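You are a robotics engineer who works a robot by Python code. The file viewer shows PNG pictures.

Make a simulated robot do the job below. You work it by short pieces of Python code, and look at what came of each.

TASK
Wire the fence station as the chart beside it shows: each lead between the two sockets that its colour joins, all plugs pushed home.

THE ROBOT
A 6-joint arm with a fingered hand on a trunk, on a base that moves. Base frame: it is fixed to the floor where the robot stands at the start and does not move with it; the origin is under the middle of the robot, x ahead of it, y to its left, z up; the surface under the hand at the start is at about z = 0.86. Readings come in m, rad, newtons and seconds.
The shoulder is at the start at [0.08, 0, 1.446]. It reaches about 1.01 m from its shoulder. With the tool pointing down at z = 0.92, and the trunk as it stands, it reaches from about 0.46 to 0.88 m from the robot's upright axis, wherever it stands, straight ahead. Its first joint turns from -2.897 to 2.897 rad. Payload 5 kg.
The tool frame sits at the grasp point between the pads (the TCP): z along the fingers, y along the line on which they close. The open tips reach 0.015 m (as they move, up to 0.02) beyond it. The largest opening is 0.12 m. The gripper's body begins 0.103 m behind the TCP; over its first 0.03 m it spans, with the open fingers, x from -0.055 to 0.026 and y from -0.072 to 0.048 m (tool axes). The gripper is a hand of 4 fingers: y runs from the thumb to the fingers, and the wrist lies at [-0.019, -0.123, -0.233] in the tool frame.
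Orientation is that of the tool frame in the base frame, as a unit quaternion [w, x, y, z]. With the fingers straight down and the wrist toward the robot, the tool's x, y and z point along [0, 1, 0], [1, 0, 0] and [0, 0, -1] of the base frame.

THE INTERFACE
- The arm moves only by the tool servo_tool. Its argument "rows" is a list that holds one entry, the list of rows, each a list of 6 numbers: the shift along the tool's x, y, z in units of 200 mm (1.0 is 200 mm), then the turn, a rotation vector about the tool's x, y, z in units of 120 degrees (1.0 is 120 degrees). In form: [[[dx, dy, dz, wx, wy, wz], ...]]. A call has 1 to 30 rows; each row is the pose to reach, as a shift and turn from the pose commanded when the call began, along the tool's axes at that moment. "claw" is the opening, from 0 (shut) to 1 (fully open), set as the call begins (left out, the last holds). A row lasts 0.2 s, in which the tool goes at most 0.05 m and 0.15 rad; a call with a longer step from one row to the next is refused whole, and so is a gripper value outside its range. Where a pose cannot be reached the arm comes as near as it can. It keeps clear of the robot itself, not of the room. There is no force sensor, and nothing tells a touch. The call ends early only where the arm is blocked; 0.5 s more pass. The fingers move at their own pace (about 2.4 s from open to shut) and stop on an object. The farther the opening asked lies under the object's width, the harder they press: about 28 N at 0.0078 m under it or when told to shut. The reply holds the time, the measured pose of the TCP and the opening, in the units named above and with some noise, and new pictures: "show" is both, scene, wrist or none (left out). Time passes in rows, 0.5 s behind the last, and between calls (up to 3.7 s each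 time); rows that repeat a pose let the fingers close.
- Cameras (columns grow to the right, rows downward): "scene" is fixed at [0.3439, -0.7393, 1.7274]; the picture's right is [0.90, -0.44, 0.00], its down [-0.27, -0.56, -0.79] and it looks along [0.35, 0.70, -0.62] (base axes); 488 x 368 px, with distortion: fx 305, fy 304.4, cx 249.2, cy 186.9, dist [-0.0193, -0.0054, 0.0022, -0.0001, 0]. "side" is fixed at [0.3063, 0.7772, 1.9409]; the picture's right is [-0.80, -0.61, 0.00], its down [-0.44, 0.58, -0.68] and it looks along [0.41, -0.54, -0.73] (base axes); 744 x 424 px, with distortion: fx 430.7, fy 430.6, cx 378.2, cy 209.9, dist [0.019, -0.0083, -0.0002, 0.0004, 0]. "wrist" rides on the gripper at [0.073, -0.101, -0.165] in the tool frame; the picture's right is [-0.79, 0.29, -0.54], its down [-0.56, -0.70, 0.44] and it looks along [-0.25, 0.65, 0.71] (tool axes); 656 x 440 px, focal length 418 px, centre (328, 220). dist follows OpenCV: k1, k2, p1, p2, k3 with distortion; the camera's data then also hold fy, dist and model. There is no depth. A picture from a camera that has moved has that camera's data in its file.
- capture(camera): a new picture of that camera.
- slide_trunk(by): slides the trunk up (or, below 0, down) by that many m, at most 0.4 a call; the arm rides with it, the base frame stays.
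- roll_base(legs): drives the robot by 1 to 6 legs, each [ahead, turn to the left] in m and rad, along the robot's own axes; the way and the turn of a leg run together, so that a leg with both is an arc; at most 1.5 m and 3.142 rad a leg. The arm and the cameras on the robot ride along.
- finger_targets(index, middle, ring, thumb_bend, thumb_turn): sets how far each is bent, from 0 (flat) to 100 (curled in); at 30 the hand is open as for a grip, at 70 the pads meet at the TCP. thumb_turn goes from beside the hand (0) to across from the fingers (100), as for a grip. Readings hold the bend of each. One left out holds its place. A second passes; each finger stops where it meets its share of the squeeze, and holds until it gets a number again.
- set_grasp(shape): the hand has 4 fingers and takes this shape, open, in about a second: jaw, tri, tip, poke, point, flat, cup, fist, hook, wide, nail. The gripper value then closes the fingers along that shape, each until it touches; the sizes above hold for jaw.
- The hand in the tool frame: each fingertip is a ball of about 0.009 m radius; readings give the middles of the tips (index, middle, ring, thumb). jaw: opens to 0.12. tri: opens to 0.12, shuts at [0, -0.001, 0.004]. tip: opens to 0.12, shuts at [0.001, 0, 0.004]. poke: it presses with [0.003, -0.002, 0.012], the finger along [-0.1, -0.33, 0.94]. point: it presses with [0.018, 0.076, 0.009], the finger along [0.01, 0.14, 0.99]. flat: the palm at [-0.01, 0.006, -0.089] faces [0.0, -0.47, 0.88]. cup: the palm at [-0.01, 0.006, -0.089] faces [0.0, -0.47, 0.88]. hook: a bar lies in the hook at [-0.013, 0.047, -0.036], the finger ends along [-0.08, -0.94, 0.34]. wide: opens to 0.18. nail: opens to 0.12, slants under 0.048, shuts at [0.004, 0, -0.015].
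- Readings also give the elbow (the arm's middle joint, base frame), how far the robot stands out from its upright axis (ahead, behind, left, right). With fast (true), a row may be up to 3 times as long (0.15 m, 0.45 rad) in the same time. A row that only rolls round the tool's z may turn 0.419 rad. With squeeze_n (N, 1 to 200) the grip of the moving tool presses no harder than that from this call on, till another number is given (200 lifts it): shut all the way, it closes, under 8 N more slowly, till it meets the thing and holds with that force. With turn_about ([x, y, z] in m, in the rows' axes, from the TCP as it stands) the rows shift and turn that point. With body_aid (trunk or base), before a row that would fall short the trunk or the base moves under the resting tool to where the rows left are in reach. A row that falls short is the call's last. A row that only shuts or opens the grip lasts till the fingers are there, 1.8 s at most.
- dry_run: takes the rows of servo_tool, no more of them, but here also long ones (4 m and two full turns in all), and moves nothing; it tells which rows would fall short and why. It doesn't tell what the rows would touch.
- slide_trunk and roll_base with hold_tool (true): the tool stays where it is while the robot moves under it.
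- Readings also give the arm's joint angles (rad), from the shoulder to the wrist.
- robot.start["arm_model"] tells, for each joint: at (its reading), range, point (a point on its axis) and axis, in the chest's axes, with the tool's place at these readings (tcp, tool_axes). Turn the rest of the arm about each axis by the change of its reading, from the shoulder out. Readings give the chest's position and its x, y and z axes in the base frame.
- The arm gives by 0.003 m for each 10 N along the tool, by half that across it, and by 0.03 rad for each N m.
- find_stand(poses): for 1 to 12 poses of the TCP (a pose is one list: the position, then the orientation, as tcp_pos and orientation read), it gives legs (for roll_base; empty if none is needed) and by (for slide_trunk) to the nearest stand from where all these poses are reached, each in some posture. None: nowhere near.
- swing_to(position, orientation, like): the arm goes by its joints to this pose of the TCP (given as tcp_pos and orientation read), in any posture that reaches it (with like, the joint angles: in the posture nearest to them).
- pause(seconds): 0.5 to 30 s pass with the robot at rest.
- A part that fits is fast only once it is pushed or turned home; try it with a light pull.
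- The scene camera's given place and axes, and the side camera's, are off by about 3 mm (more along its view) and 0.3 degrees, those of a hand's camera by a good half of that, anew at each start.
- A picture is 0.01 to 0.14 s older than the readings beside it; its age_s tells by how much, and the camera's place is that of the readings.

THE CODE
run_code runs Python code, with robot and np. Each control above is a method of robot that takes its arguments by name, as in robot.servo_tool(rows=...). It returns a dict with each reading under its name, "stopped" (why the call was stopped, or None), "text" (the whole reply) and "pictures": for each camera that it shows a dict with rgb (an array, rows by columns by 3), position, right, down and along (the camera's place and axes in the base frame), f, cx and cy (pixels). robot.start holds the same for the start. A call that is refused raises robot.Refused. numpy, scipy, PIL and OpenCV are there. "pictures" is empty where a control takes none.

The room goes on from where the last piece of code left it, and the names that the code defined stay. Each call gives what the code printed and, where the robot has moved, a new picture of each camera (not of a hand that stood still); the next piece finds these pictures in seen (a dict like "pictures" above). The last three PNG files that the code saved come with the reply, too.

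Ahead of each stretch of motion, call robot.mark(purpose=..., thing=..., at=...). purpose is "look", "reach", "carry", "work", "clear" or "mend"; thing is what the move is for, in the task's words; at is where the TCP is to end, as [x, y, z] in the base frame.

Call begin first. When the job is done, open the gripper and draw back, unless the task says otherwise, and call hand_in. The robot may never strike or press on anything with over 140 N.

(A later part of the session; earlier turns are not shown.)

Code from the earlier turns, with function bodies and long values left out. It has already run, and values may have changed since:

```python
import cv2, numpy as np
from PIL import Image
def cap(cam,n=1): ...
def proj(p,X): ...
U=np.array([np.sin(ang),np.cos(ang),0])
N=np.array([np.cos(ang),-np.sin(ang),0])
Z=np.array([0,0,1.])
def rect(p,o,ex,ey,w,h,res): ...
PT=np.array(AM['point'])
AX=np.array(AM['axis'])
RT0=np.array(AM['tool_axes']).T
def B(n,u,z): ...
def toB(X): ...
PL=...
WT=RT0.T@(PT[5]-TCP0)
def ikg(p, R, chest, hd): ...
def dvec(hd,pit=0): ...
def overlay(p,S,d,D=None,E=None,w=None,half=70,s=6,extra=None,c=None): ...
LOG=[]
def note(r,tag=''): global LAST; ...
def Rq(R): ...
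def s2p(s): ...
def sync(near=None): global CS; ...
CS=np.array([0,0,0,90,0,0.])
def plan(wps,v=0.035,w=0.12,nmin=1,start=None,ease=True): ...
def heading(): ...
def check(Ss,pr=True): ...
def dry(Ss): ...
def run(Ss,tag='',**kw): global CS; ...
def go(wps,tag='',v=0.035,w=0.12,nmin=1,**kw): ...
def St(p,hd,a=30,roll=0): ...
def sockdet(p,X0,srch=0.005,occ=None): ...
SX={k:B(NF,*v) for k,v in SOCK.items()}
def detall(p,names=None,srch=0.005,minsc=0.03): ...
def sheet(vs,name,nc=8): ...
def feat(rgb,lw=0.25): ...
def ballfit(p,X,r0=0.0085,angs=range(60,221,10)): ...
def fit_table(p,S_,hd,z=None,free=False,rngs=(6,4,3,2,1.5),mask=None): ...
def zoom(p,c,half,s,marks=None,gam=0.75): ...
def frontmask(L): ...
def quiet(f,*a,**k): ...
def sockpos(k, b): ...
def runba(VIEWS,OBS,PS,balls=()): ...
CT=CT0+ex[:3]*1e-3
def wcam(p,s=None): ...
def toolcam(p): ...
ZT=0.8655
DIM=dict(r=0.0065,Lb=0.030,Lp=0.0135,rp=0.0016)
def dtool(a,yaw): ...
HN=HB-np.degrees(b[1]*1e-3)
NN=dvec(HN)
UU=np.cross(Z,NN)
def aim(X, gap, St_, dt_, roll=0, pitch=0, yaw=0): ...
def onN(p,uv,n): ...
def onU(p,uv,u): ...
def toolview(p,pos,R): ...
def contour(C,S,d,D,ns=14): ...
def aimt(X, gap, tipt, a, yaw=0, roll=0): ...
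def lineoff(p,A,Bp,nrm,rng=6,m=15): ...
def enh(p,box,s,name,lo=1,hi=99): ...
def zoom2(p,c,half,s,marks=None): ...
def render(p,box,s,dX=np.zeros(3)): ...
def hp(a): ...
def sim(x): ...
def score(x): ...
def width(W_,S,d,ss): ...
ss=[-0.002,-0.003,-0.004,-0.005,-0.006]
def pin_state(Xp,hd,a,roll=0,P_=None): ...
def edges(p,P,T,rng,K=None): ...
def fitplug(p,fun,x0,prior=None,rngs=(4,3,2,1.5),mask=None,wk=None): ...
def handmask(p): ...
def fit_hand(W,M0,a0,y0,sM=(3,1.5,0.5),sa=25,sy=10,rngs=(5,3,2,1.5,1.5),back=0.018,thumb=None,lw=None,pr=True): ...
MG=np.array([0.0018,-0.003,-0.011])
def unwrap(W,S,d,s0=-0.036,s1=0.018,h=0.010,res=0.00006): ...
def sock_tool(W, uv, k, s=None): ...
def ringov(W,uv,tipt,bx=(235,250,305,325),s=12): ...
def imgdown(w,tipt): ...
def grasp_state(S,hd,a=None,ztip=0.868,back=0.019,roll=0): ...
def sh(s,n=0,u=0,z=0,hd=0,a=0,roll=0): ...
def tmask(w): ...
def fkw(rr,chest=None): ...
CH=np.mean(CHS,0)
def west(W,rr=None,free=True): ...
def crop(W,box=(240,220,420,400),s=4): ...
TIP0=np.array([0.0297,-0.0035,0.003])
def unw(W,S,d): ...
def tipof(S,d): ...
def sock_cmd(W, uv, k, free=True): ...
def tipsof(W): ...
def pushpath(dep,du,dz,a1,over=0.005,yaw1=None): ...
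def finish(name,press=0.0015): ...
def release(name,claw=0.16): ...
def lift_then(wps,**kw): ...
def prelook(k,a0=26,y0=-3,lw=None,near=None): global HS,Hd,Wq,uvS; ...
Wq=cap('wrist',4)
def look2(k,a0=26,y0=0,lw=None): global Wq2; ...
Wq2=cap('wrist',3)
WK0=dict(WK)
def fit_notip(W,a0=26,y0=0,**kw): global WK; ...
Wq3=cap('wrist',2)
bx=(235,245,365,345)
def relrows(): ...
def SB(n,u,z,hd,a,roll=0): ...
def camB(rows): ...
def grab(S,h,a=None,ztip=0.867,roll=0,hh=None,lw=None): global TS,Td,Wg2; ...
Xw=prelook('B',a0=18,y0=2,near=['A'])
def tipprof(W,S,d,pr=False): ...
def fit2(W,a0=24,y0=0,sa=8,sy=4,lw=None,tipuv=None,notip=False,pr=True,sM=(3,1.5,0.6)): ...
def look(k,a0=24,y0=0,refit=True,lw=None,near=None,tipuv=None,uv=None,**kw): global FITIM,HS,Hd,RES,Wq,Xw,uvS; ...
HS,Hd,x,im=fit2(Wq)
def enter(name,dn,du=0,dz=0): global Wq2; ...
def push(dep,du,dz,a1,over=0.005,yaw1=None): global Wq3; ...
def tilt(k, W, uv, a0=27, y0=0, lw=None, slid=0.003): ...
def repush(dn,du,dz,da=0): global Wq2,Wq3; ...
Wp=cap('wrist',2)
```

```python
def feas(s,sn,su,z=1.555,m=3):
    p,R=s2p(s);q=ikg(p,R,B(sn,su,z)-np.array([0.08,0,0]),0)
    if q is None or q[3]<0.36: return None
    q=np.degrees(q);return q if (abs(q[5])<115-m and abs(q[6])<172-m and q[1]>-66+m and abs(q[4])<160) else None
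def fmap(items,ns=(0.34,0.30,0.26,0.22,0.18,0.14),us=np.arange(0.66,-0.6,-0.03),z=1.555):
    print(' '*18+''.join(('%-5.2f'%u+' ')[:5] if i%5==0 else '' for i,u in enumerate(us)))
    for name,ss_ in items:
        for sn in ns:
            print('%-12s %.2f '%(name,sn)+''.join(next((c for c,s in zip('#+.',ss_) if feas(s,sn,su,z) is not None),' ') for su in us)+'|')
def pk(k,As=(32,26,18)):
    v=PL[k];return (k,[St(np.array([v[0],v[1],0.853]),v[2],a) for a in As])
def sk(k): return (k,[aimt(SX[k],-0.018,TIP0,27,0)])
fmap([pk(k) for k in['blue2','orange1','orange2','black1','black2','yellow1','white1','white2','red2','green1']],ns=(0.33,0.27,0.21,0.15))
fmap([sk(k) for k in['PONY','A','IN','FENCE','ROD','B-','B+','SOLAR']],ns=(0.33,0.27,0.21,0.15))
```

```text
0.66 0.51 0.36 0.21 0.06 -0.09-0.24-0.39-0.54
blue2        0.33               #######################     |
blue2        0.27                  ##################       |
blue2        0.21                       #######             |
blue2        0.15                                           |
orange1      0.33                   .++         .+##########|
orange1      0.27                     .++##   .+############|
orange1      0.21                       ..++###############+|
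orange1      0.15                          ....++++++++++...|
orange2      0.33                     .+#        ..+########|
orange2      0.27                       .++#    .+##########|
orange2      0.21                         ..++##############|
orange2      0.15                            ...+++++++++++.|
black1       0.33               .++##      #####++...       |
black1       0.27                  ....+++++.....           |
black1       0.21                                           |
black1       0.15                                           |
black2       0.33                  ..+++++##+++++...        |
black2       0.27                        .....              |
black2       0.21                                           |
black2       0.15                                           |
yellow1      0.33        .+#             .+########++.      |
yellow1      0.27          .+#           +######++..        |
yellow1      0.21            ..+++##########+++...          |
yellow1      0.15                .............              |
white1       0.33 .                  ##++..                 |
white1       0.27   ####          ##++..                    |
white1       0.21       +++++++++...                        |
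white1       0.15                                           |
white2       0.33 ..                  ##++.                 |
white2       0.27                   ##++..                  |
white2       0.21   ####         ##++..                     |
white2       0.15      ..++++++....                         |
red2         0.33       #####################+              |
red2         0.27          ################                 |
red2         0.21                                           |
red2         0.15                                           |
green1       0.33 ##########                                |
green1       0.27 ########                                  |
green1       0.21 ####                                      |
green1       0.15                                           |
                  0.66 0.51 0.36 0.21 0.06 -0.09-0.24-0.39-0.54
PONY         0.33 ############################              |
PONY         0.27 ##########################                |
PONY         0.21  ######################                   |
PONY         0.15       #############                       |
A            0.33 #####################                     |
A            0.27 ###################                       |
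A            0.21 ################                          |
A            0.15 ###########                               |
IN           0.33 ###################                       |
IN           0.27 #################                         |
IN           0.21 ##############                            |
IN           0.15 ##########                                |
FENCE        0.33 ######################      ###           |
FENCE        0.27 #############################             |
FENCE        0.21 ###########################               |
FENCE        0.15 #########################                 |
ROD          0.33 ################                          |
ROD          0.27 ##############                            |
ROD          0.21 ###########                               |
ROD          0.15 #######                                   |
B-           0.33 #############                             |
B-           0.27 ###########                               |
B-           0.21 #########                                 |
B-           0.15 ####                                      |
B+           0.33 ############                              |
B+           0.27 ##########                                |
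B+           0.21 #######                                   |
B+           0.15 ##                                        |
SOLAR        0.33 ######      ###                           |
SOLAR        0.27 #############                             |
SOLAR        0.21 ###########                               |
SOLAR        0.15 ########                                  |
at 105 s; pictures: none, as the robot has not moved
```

```python
def checkz(Ss,dz=0,pr=True):
    qs=[ikg(*s2p(s),np.array(LAST['chest position'])+[0,0,dz],heading()) for s in Ss]
    for s,q in zip(Ss,qs): print(toB(s[:3]).round(3),None if q is None else np.degrees(q).round())
gb1=St(np.array([0.864,-0.247,0.853]),3,32);gb2=St(np.array([0.870,-0.301,0.853]),3,32)
for dz in(-0.08,-0.1):
    checkz([gb1,gb2,aimt(SX['PONY'],0.012,TIP0,24,0),aimt(SX['A'],0.012,TIP0,22,0),aimt(SX['A'],0.05,TIP0,27,0),SB(0.79,0.33,1.02,HN,30),SB(0.79,0.25,1.02,HN,30),SB(0.79,0.1,1.02,HN,30)],dz)
dry([sh(CS,n=-0.07,z=0.06),sh(gb1,z=0.09),sh(gb2,z=0.09)])
Sd=cap('side',3);Sc=cap('scene',3)
def topv(p): return rect(p,B(0.95,0.75,ZT),-U,-N,1.1,0.48,0.0008)
Image.fromarray(np.vstack([topv(Sd),topv(Sc)])).save('a.png')
```

```text
[ 0.889 -0.134  0.853] [114.  27.   0.  54.  -5. -34.  53.]
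[ 0.901 -0.187  0.853] [117.  39.   0.  34.  -1. -25.  48.]
[0.845 0.181 0.96 ] [ 76.   8.   0. 104. -36. -87.  90.]
[0.846 0.406 0.961] [  48.   15.    0.   94.  -44. -104.  110.]
[0.809 0.407 0.958] [  44.    8.    0.  102.  -46. -103.  115.]
[0.79 0.33 1.02] [  53.    3.    0.  118.  -46. -103.  103.]
[0.79 0.25 1.02] [ 65.   0.   0. 121. -41. -96.  95.]
[0.79 0.1  1.02] [ 89.   2.   0. 120. -28. -84.  78.]
[ 0.889 -0.134  0.853] [114.  26.   0.  59.  -5. -38.  52.]
[ 0.901 -0.187  0.853] [117.  36.   0.  42.  -1. -31.  48.]
[0.845 0.181 0.96 ] [ 76.   8.   0. 106. -36. -90.  88.]
[0.846 0.406 0.961] [  48.   16.    0.   97.  -45. -106.  108.]
[0.809 0.407 0.958] [  44.    9.    0.  104.  -47. -105.  112.]
[0.79 0.33 1.02] [  53.    4.    0.  120.  -47. -105.  100.]
[0.79 0.25 1.02] [ 65.   2.   0. 124. -42. -99.  92.]
[0.79 0.1  1.02] [ 89.   3.   0. 122. -28. -87.  76.]
every row is in reach
fingertips at the last pose, as now bent (base frame): [[0.867, -0.312, 0.957], [0.826, -0.3, 0.993], [0.802, -0.299, 0.989], [0.864, -0.287, 0.96]]
at 105 s; pictures: scene, wrist, side, a.png
```

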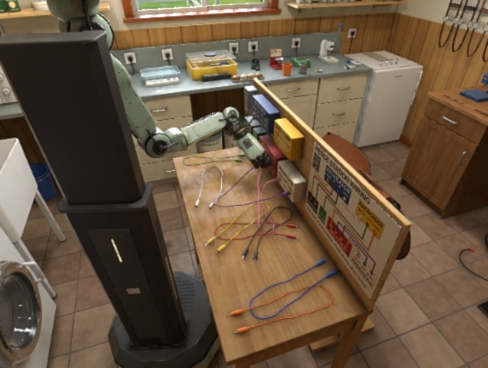

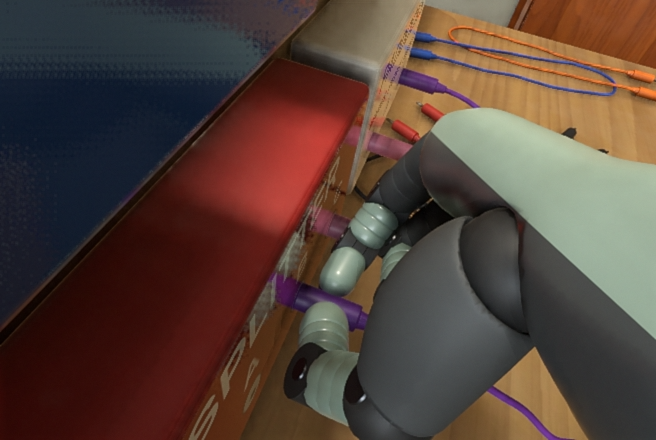

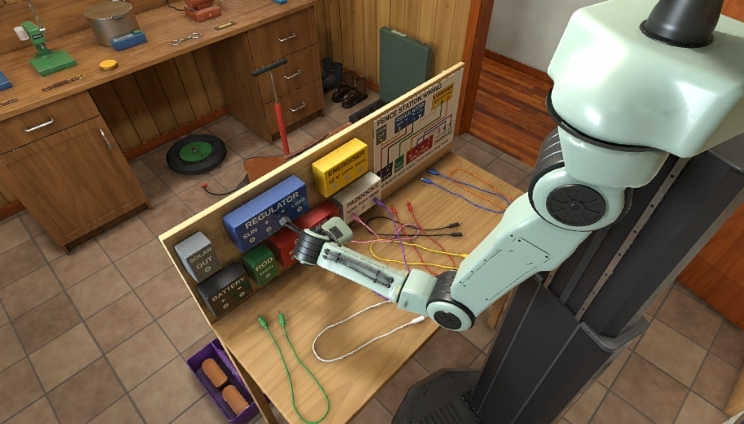

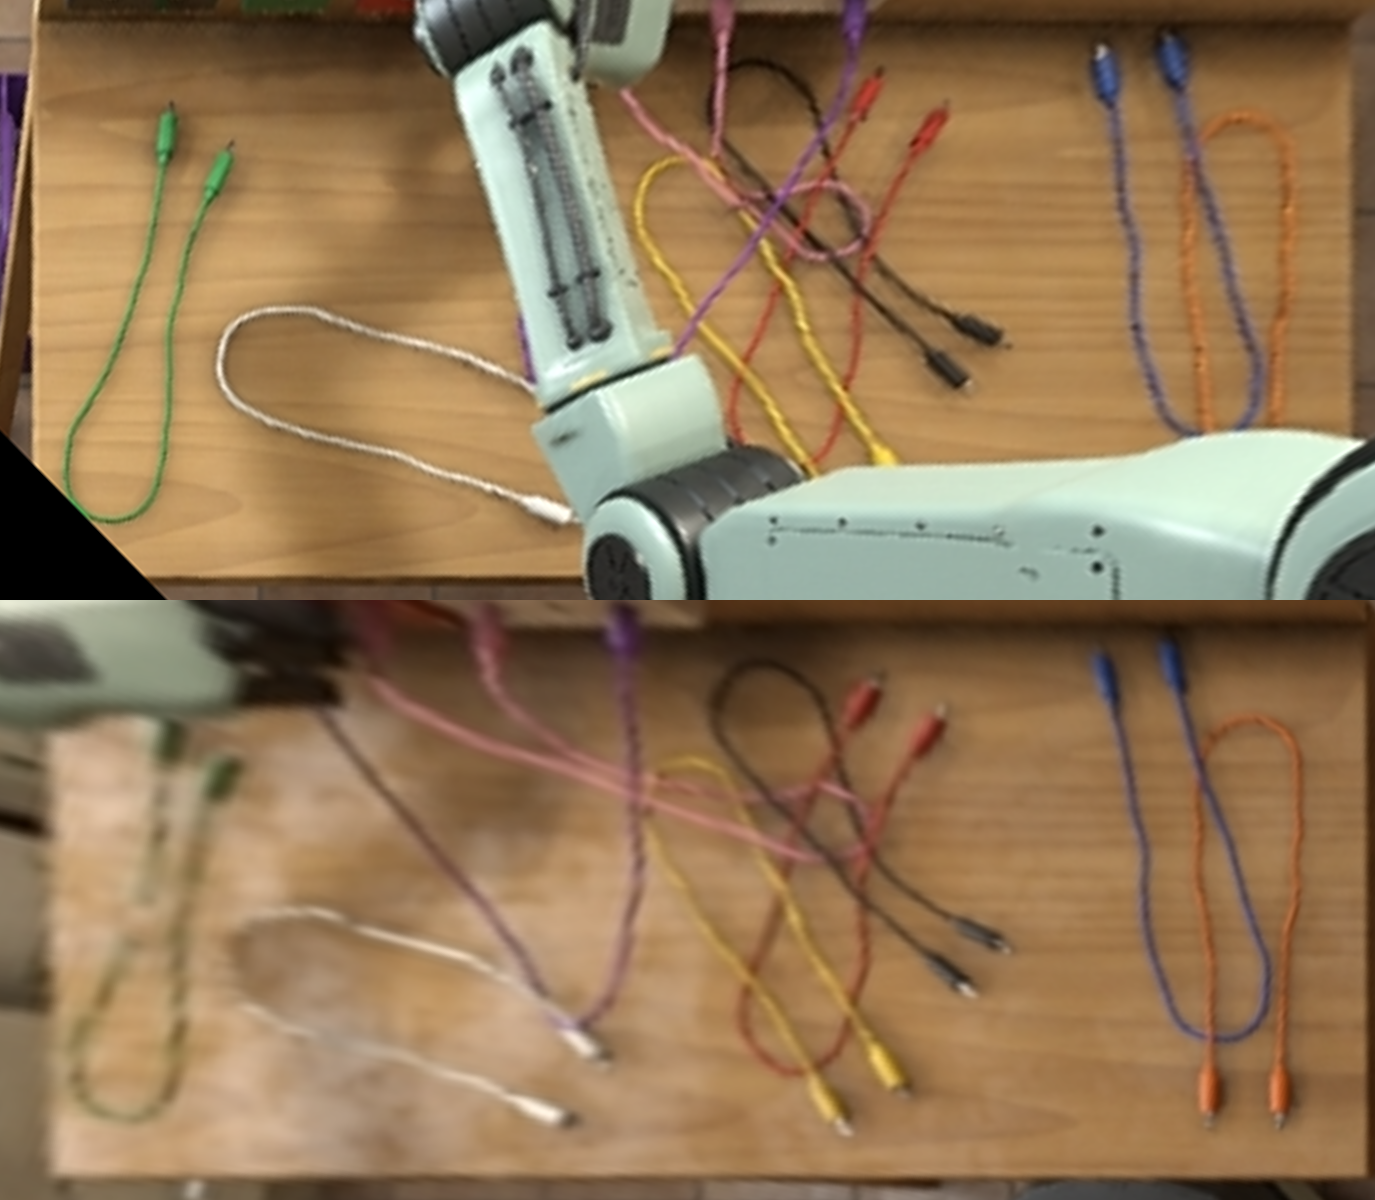

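```python
def shoulder_from_top(px,py): return B(0.95-py*0.0008,0.75-px*0.0008,ZT)
S1=np.array([0.864,-0.247,ZT])+0.015*dvec(3);hd1=3
gs=grasp_state(S1,hd1,a=32,ztip=0.867);pre=sh(gs,z=0.018+0.09)
rr=relrows()
rows=plan([SB(0.80,0.35,1.025,HN,28),SB(0.80,0.10,1.03,HN+4,30),SB(0.86,-0.11,1.01,2,32),pre],start=rr[-1],v=0.045)
check(rows);camB(rows)
robot.mark(purpose='clear',thing='purple plug in B',at=rr[-1][:3].tolist())
r=run(rr,'release',claw=0.16,squeeze_n=200)
Wr=cap('wrist',1)
robot.mark(purpose='reach',thing='first blue plug',at=sh(pre,z=-0.09)[:3].tolist())
r=run(rows,'fly')
def trunk(by,**kw):
    global CS,CH
    z0=np.mean([x[1]['chest position'][2] for x in LOG[-2:]])
    r=robot.slide_trunk(by=by,**kw);note(r,'trunk');print(r['stopped']);old=CS.copy();sync();print('sync-old',(toB(CS[:3]-old[:3])*1e3).round(1),(CS[3:]-old[3:]).round(2))
    CH=CH+np.array([0,0,r['chest position'][2]-z0]);return r
print(CH)
r=trunk(-0.09);print(CH)
cap('wrist');Wg=cap('wrist',3);w=west(Wg);S1,hd1,im=fit_table(w,S1,hd1,mask=tmask(w))
sheet([crop(Wr,(235,245,365,345),5),im],'q.png')
```

```text
rows 15 qmin [ 53.  -2.   0.  60. -44. -92.  52.] qmax [114.  27.   0. 112.  -4. -39. 114.]
cam n max 0.847 at [ 0.8473 -0.0422  1.1388]
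release t 105.7 stop None tcpB [0.8512 0.359  0.9672] open 0.0195 q [ 53.   9.   0.  89. -43. -87. 115.] chest [0.2877 0.2441 1.5539]
   errB mm [-1.5 -2.  -1.5] deg [-0.12  0.48 -0.04] tips [[4.2, 18.7, -14.4], [3.8, -21.3, -17.3]]
fly t 109.2 stop None tcpB [ 0.8896 -0.1381  0.9592] open 0.0196 q [114.  27.   0.  59.  -4. -39.  52.] chest [0.288  0.2439 1.5539]
   errB mm [-0.1 -2.1 -1.2] deg [-0.03  0.06 -0.02] tips [[4.2, 18.7, -14.4], [2.7, -20.3, -17.2]]
[0.3177 0.2048 1.5537]
trunk t 110.8 stop None tcpB [ 0.8899 -0.1374  0.8713] open 0.0196 q [114.  27.   0.  59.  -5. -39.  52.] chest [0.2881 0.2451 1.4645]
None
sync-old [  0.1  -1.4 -89.1] [-0.06 -0.07 -0.13]
[0.3177 0.2048 1.4643]
plug S [ 0.8792 -0.2475  0.8655] hd 4.2 [ 6.48 29.86 13.17] e 0.80
at 111 s; pictures: scene, wrist, side, q.png
```

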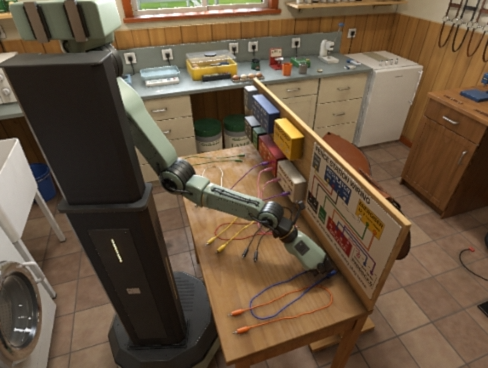

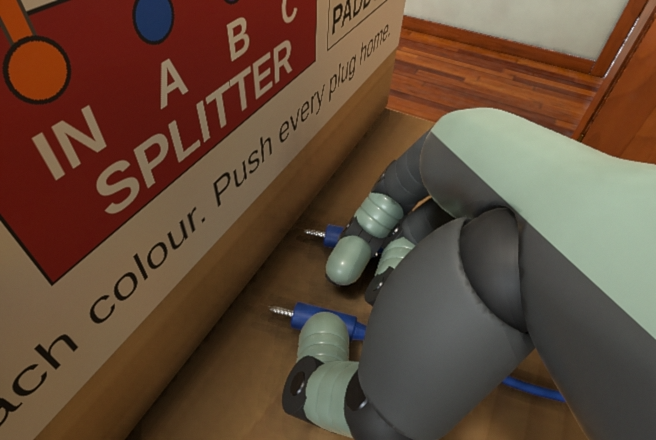

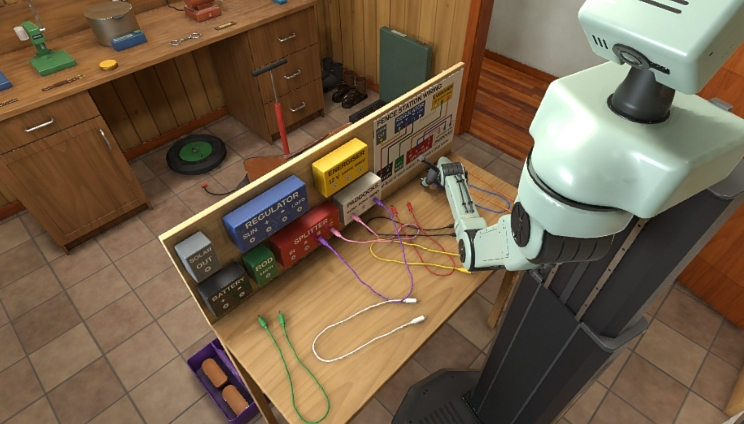

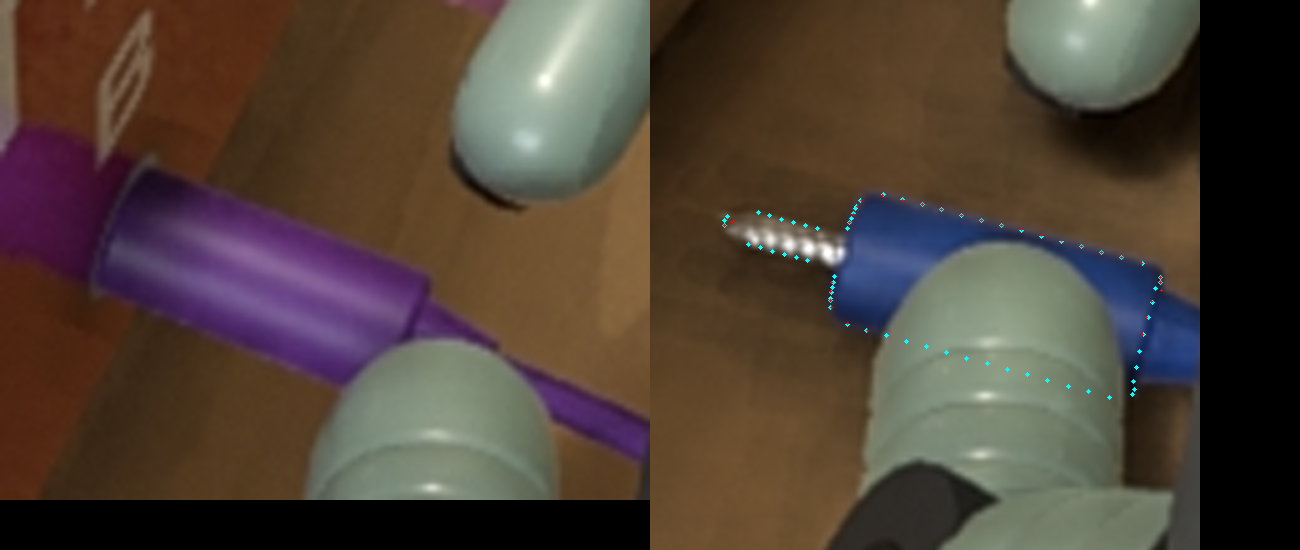

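```python
grab(S1,hd1,a=32)
```

```text
rows 4 qmin [114.  27.   0.  55.  -4. -38.  50.] qmax [115.  28.   0.  59.  -3. -35.  52.]
down t 112.0 stop None tcpB [ 0.8896 -0.1367  0.855 ] open 0.02 q [115.  28.   0.  55.  -2. -36.  49.] chest [0.2866 0.2461 1.4633]
   errB mm [-0.5  0.6  2.6] deg [-0.02 -0.08  0.09] tips [[4.6, 18.8, -15.1], [2.7, -20.3, -17.2]]
[72.0, 93.0, 95.0, 48.0, 100.0]
close5 t 112.8 stop None tcpB [ 0.8896 -0.1367  0.855 ] open 0.0097 q [115.  28.   0.  55.  -3. -36.  49.] chest [0.2866 0.2461 1.4632]
   errB mm [-0.5  0.6  2.6] deg [ 0.09 -0.07  0.12] tips [[4.4, 11.8, -13.5], [3.3, -16.4, -17.1]]
[74.0, 93.0, 95.0, 48.0, 100.0]
plug S [ 0.88   -0.2477  0.8655] hd 6.3 [ 6.46 29.9  13.57] e 0.81
S [17.7171 -1.5983 -1.0341] M [  2.453   -0.9597 -10.5525] [31.947  -2.0331] tcp z 0.8552516041344476 PP z 0.8698770424788898
at 113 s; pictures: scene, wrist, side, g.png
```

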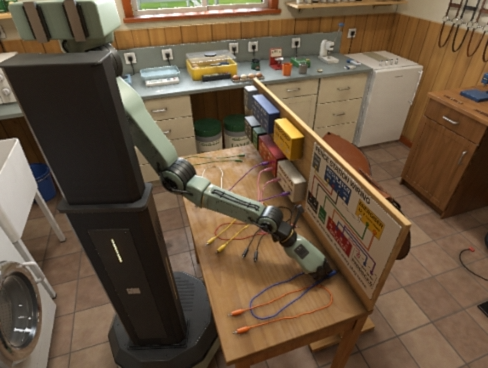

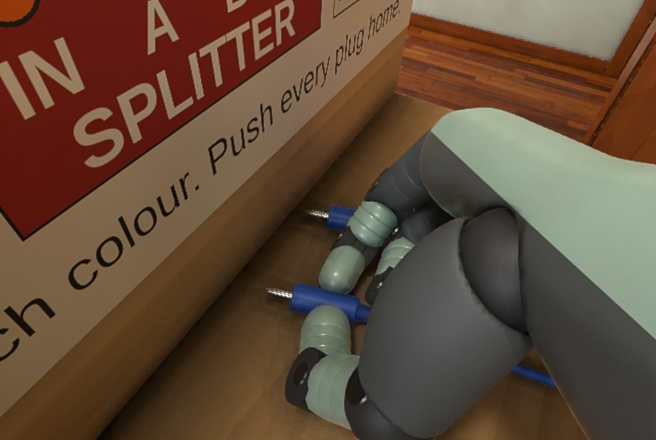

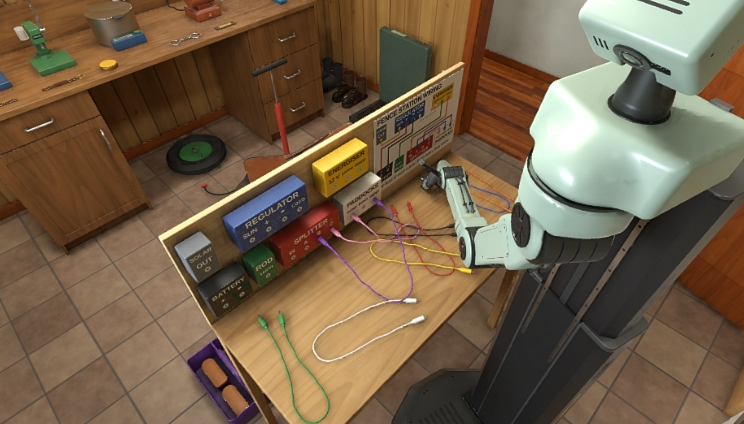

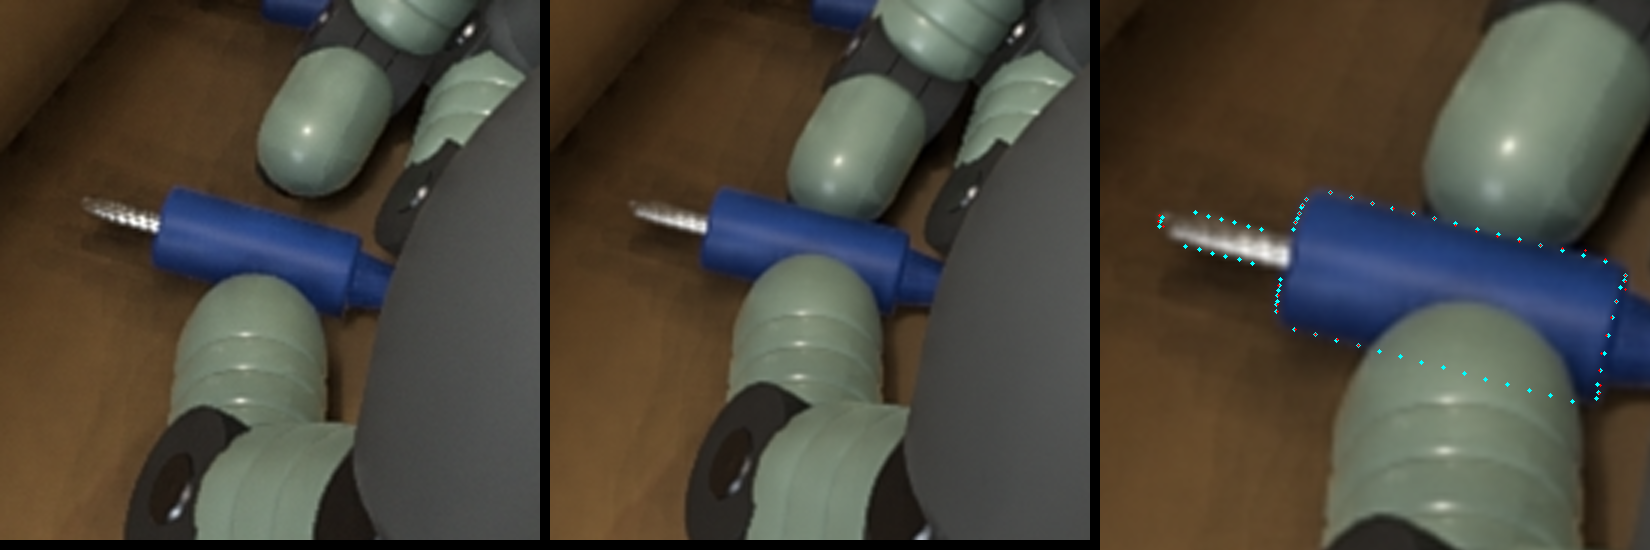

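```python
s1=aimt(SX['PONY'],0.012,TIP0,26,0,4)
rows=lift_then([SB(0.86,-0.11,0.95,2,31),SB(0.81,0.02,1.02,HN+3,29,2),SB(0.81,0.17,1.015,HN,27,4),sh(s1,n=-0.016,z=0.008),s1],v=0.035);check(rows);camB(rows)
print(np.array([toB(s[:3]) for s in rows]).round(3))
robot.mark(purpose='carry',thing='blue plug to PONY',at=s1[:3].tolist())
r=run(rows,'carry',claw=0.0,squeeze_n=25)
look('PONY',a0=25)
```

```text
rows 17 qmin [ 78.   6.   0.  55. -32. -92.  50.] qmax [115.  28.   0. 118.  -3. -36.  89.]
cam n max 0.846 at [ 0.8456 -0.0444  1.0328]
[[ 0.89  -0.137  0.854]
 [ 0.89  -0.137  0.86 ]
 [ 0.884 -0.132  0.877]
 [ 0.874 -0.119  0.905]
 [ 0.863 -0.104  0.932]
 [ 0.852 -0.084  0.956]
 [ 0.841 -0.06   0.976]
 [ 0.83  -0.033  0.991]
 [ 0.822 -0.003  1.003]
 [ 0.815  0.028  1.012]
 [ 0.811  0.06   1.017]
 [ 0.81   0.093  1.018]
 [ 0.811  0.126  1.015]
 [ 0.813  0.158  1.008]
 [ 0.822  0.178  0.985]
 [ 0.836  0.182  0.965]
 [ 0.846  0.182  0.958]]
carry t 116.7 stop None tcpB [0.8451 0.1834 0.9569] open 0.0037 q [ 78.   7.   0. 107. -32. -87.  90.] chest [0.288  0.2444 1.4642]
   errB mm [-0.6  1.3 -1.6] deg [ 0.13 -0.04 -0.09] tips [[6.3, 9.8, -14.2], [2.9, -14.8, -17.6]]
hand: x [ 1.56  0.72 -0.05 19.96 -2.73] S [20.1 -3.1 -4.2] tip [32.8 -3.8  0.4] dist 195.2 e 1.47 tipuv [262.8 282.5]
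   PONY [245.46 275.03] [-0.  -1.6 -2. ] 0.038
sock in tool [40.6 -1.3  7.3] dist 200.9 vs map [-0.5 -0.6  0.1] act-cmd [-0.2  1.7 -0.5]
socket-tip [10.1 -2.3 -3. ]
plug in world: left 2.3 up 6.1
at 117 s; pictures: scene, wrist, side, q.png
```

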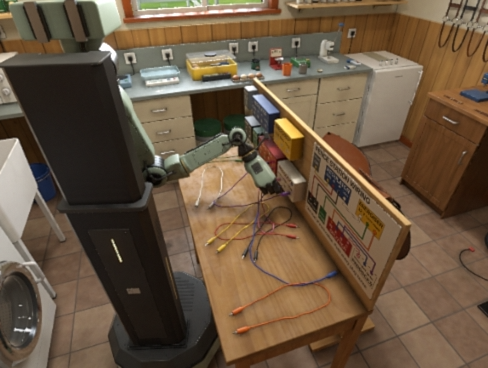

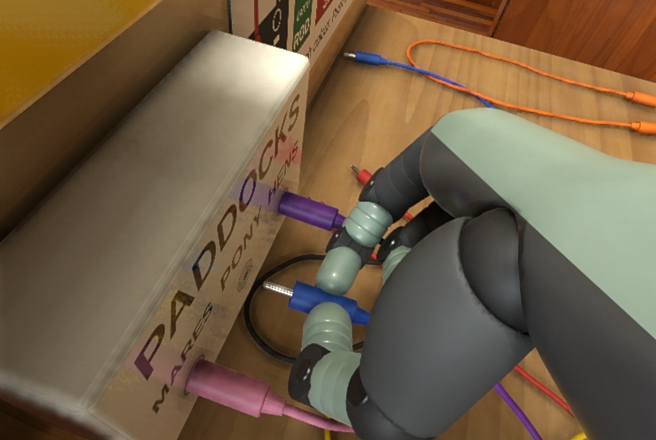

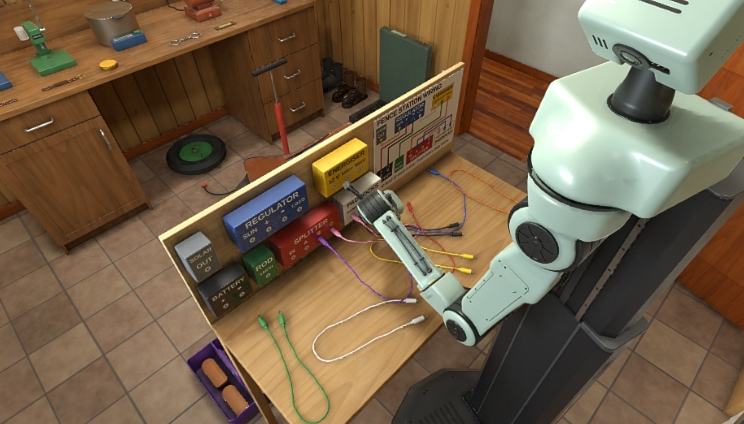

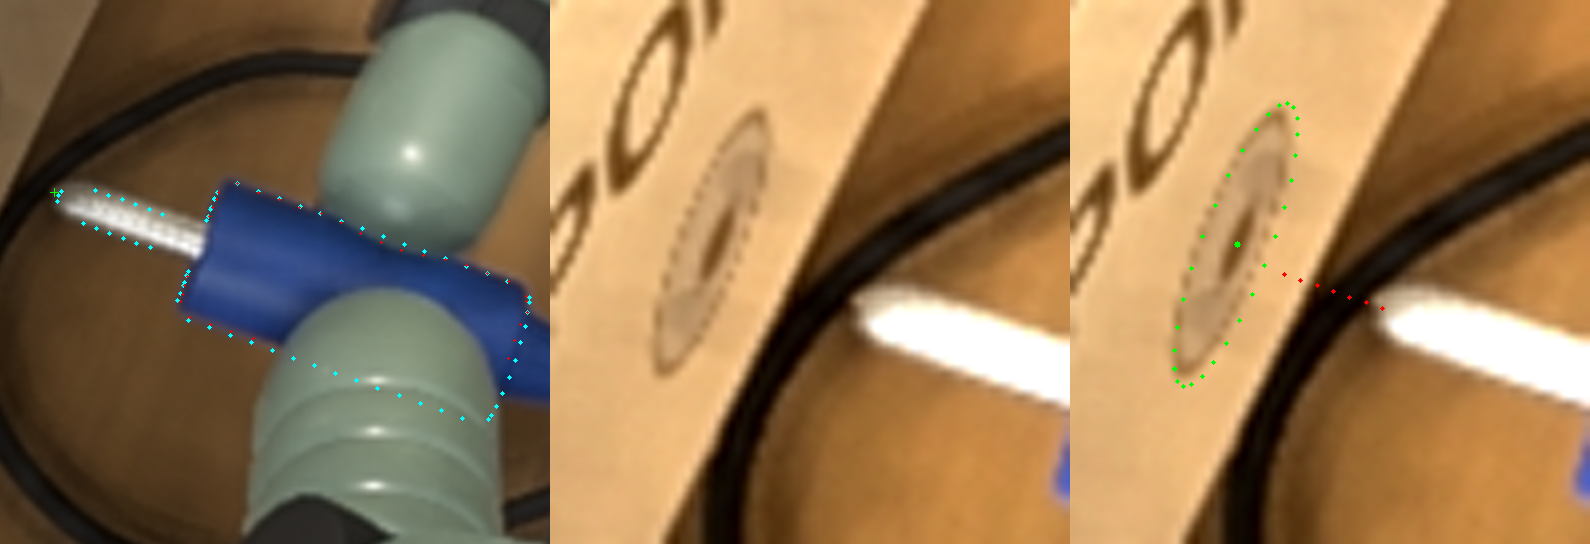

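```python
def near(a,yaw,roll=0,gap=0.0025,dd=0):
    t=tipof(HS,Hd);t=t+dd*(t-CT)/np.linalg.norm(t-CT)
    s1=aimt(Xw,gap,t,a,yaw,roll)
    rows=plan([s1],v=0.005,w=0.05);assert check(rows,False);camB(rows)
    return run(rows,'near')
r=near(22,-2.5,4,dd=-0.0005)
look('PONY',a0=20,y0=-2)
```

```text
cam n max 0.863 at [0.8628 0.2675 1.1437]
near t 118.2 stop None tcpB [0.851  0.1808 0.9557] open 0.0037 q [ 77.  11.   0. 103. -33. -92.  89.] chest [0.2882 0.2444 1.4642]
   errB mm [-1.2  0.  -1.4] deg [0.28 0.01 0.13] tips [[4.9, 10.3, -14.0], [2.9, -14.8, -17.6]]
hand: x [ 0.87  0.66  0.73 22.86  0.07] S [18.8 -2.3 -3. ] tip [31.3 -2.3  2.3] dist 197.8 e 1.17 tipuv [265.6 283.8]
   PONY [257.36 285.68] [-0.  -3.8 -8.7] 0.02
sock in tool [34.7 -6.2  1. ] dist 194.2 vs map [-1.1  0.2 -0.2] act-cmd [-0.5  0.4 -0.7]
socket-tip [2.9 3.6 2.7]
plug in world: left -2.4 up -1.0
at 118 s; pictures: scene, wrist, side, q.png
```

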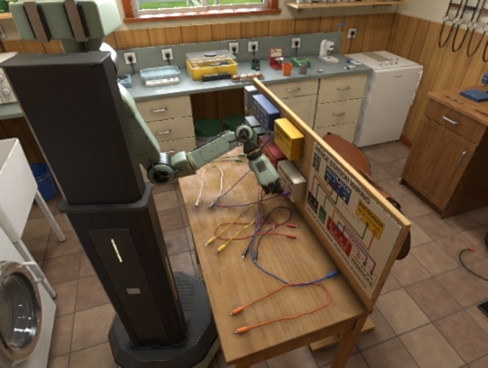

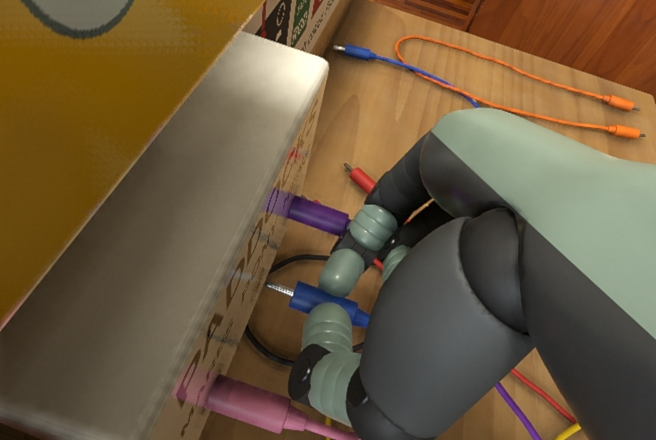

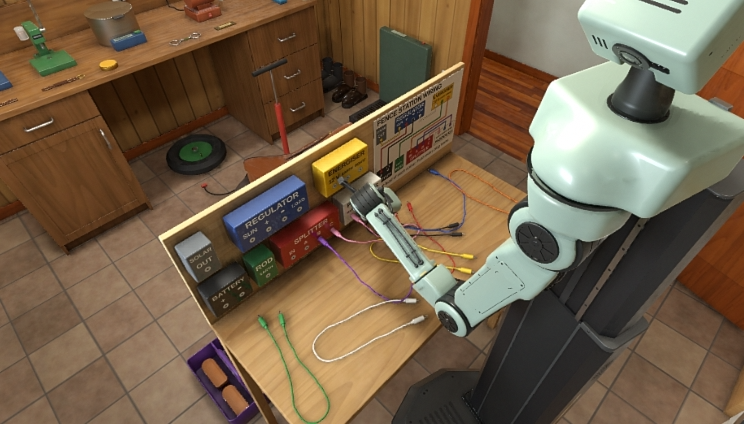

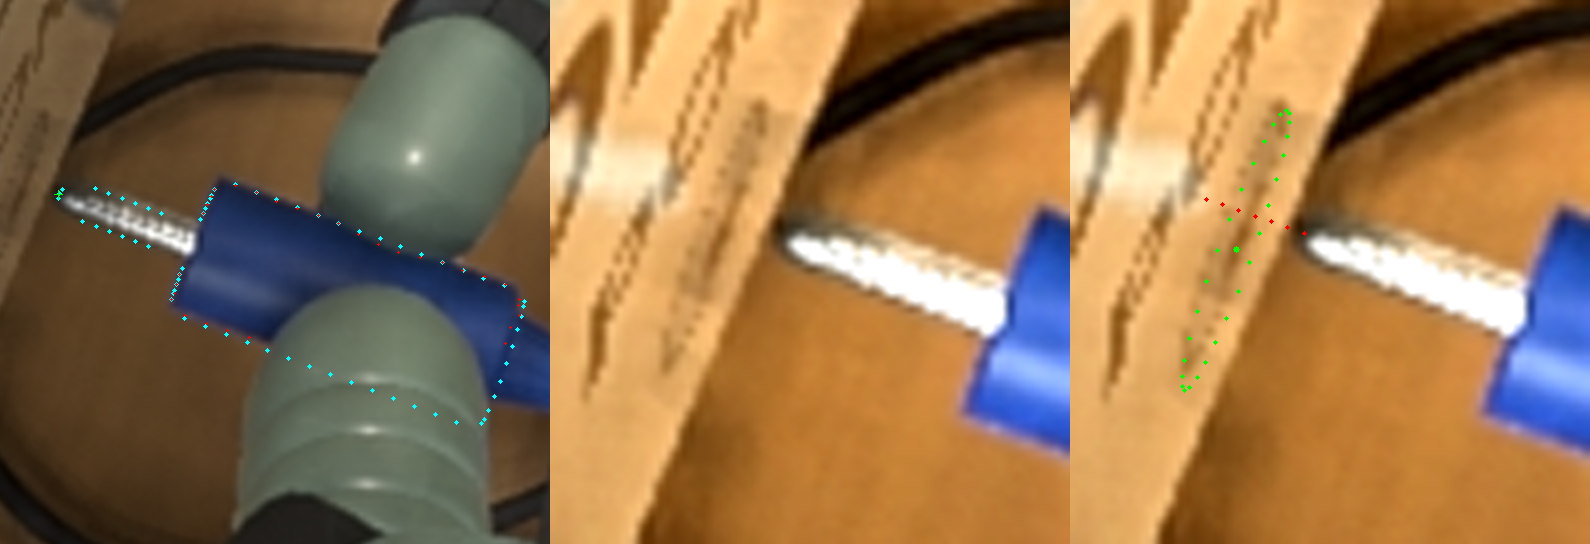

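```python
p=toolcam(Wq)
Sa=np.array([20.1,-3.1,-4.2])*1e-3;da=dtool(19.96,-2.73)
c=proj(p,HS-0.008*Hd)[0]
for S_,d_ in[(Sa,da),(HS,Hd)]:
    P,T,K=contour(p['position'],S_,d_,DIM);print(proj(p,P[K=='front']).mean(0),proj(p,P[K=='rrim']).mean(0),d_@((S_-CT)/np.linalg.norm(S_-CT)),width(Wq,S_,d_,ss))
print(ss)
sheet([overlay(p,Sa,da,half=50,s=8,c=c),overlay(p,HS,Hd,half=50,s=8,c=c),zoom(p,c.astype(int),50,8),zoom(toolcam(Wg2),c.astype(int),50,8)],'t.png',2)
```

```text
[291.4472 293.1109] [354.7406 315.874 ] -9.812995894619092e-05 [12.5  12.45 12.5  12.33 12.28]
[292.3707 293.7792] [355.118  317.5928] 0.06394626841960499 [12.55 12.56 12.5  12.33 12.3 ]
[-0.002, -0.003, -0.004, -0.005, -0.006]
at 118 s; pictures: t.png
```

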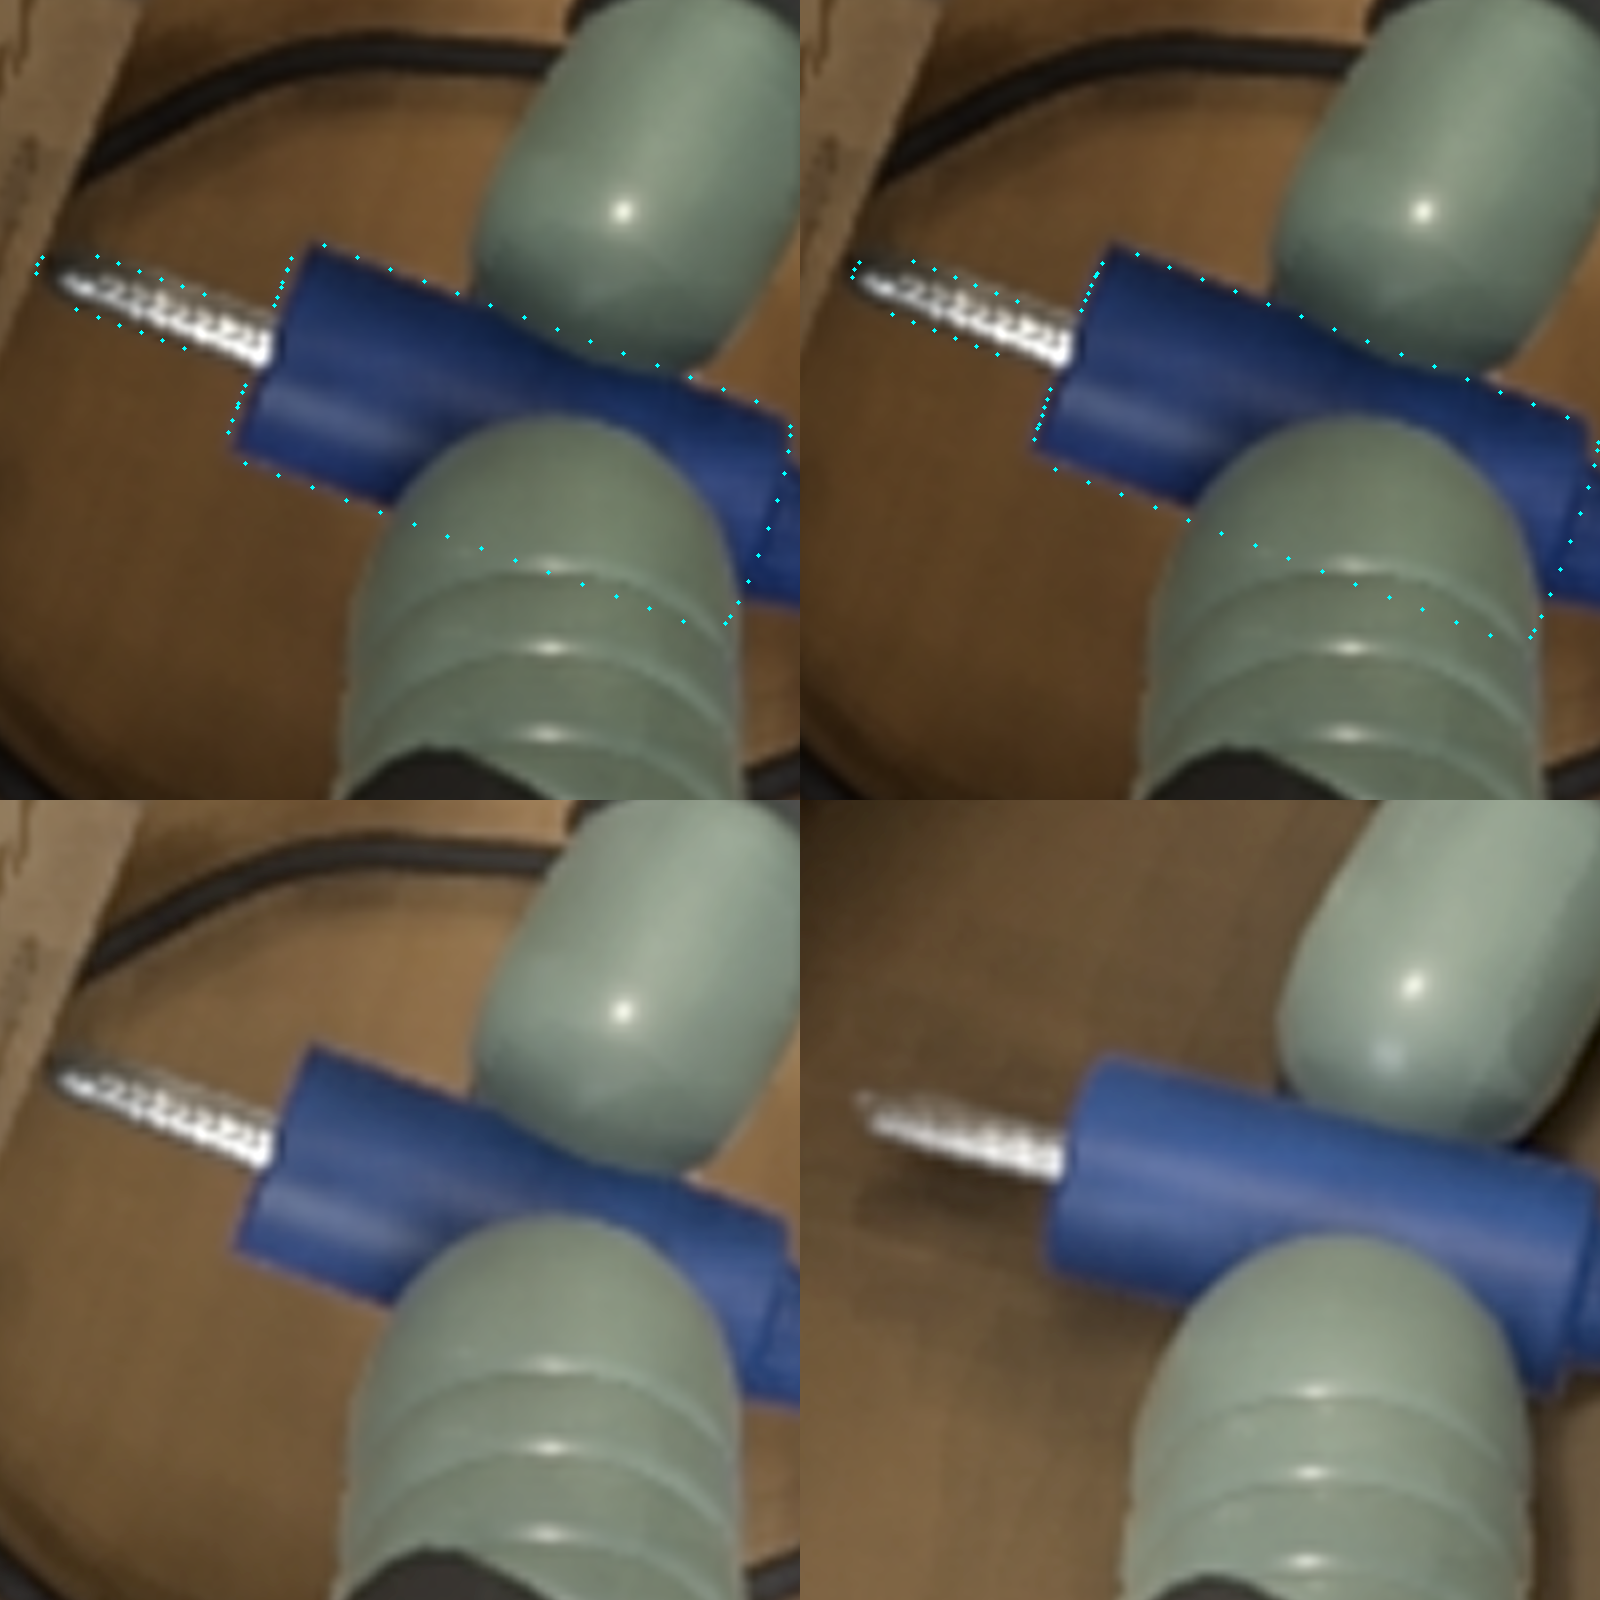

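```python
WH=[Wq]
HS,Hd,x,im=fit2(Wq,21.7,-1,sa=0.3)
Xw,Xt,w=sock_cmd(Wq,np.array([257.2,284.5]),'PONY')
r=near(24,-1,4,gap=0.002)
look('PONY',refit=False);WH.append(Wq)
```

```text
hand: x [ 0.93  0.73  0.87 21.81 -0.44] S [19.  -2.4 -3.1] tip [31.5 -2.5  1.9] dist 197.4 e 1.16 tipuv [265.7 283.7]
sock in tool [35.  -5.8  0.9] dist 194.2 vs map [-0.8 -0.2 -0. ] act-cmd [-0.5  0.4 -0.7]
cam n max 0.856 at [0.8557 0.2702 1.1452]
near t 118.8 stop None tcpB [0.852  0.1831 0.9583] open 0.0037 q [ 77.  10.   0. 104. -32. -90.  89.] chest [0.2878 0.2443 1.4642]
   errB mm [-1.8  0.  -0.1] deg [0.25 0.34 0.09] tips [[4.9, 10.3, -14.0], [2.9, -14.8, -17.6]]
   PONY [261.23 279.82] [-0.  -2.5 -3.4] 0.023
sock in tool [33.9 -1.6  2.8] dist 198.1 vs map [-0.6 -0.7  0.2] act-cmd [-0.8  0.8 -0.4]
socket-tip [ 2.5 -1.   0.1]
plug in world: left -0.7 up 1.9
at 119 s; pictures: scene, wrist, side, q.png
```

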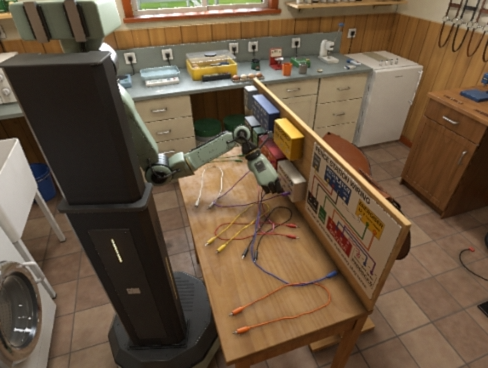

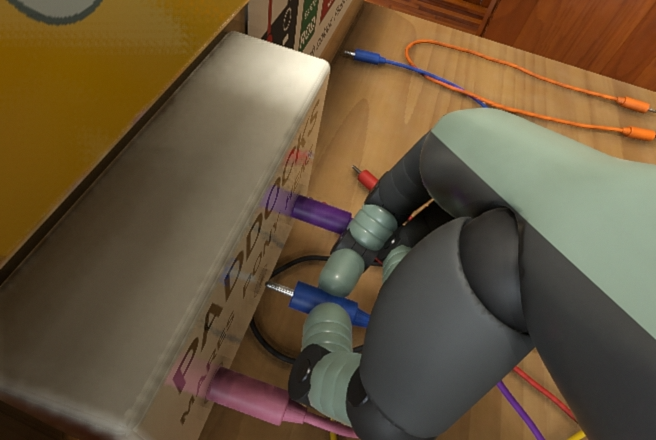

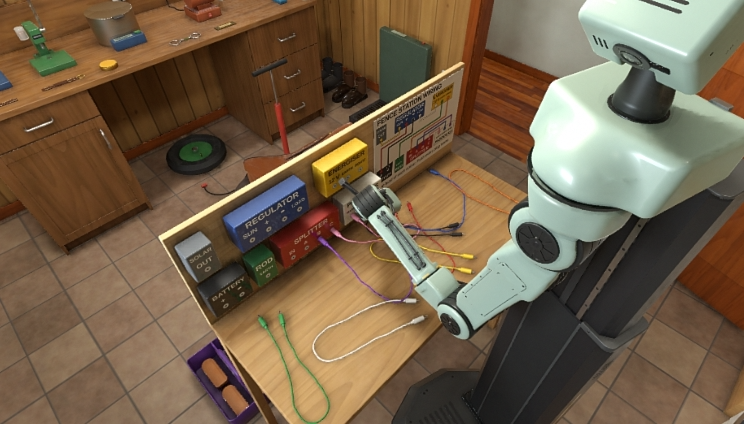

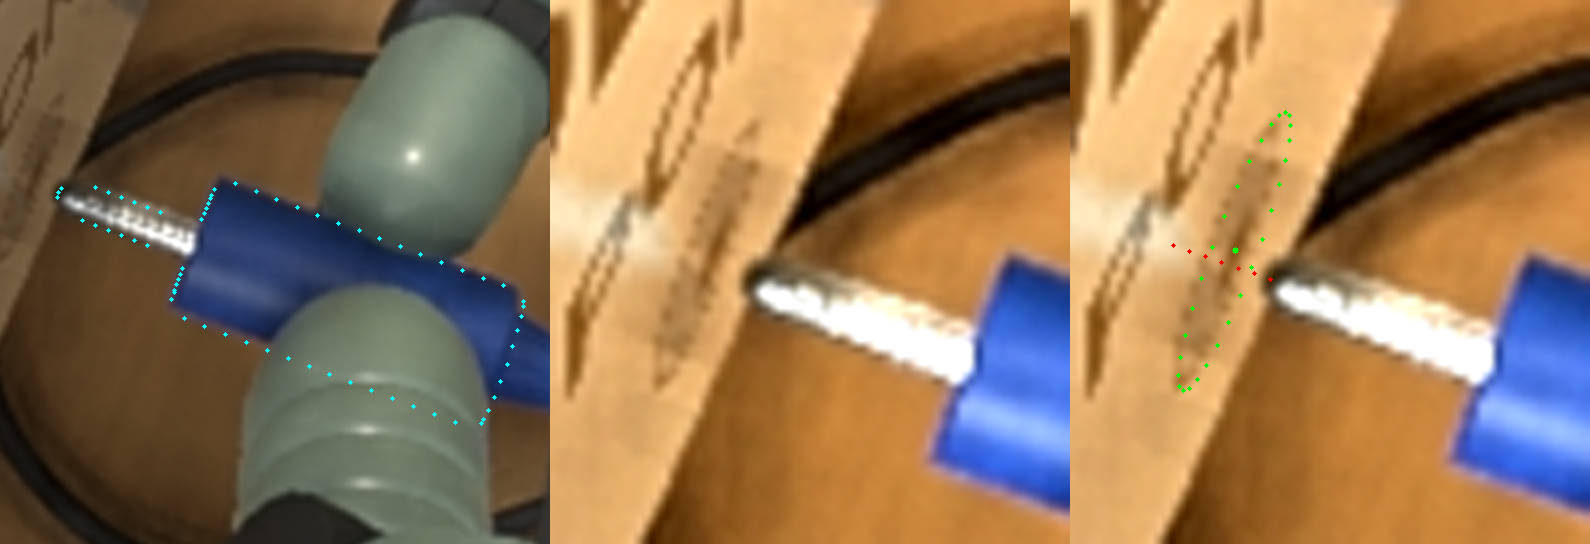

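```python
enter('blue plug into PONY',0.0058,-0.0007,-0.0005)
```

```text
enter t 119.9 stop None tcpB [0.8578 0.1822 0.9568] open 0.0041 q [ 77.  10.   0. 103. -32. -89.  89.] chest [0.2875 0.2445 1.4642]
   errB mm [-1.7 -0.2 -1.1] deg [0.03 0.21 0.04] tips [[4.9, 10.3, -14.0], [2.9, -14.8, -17.6]]
at 120 s; pictures: scene, wrist, side, q.png
```

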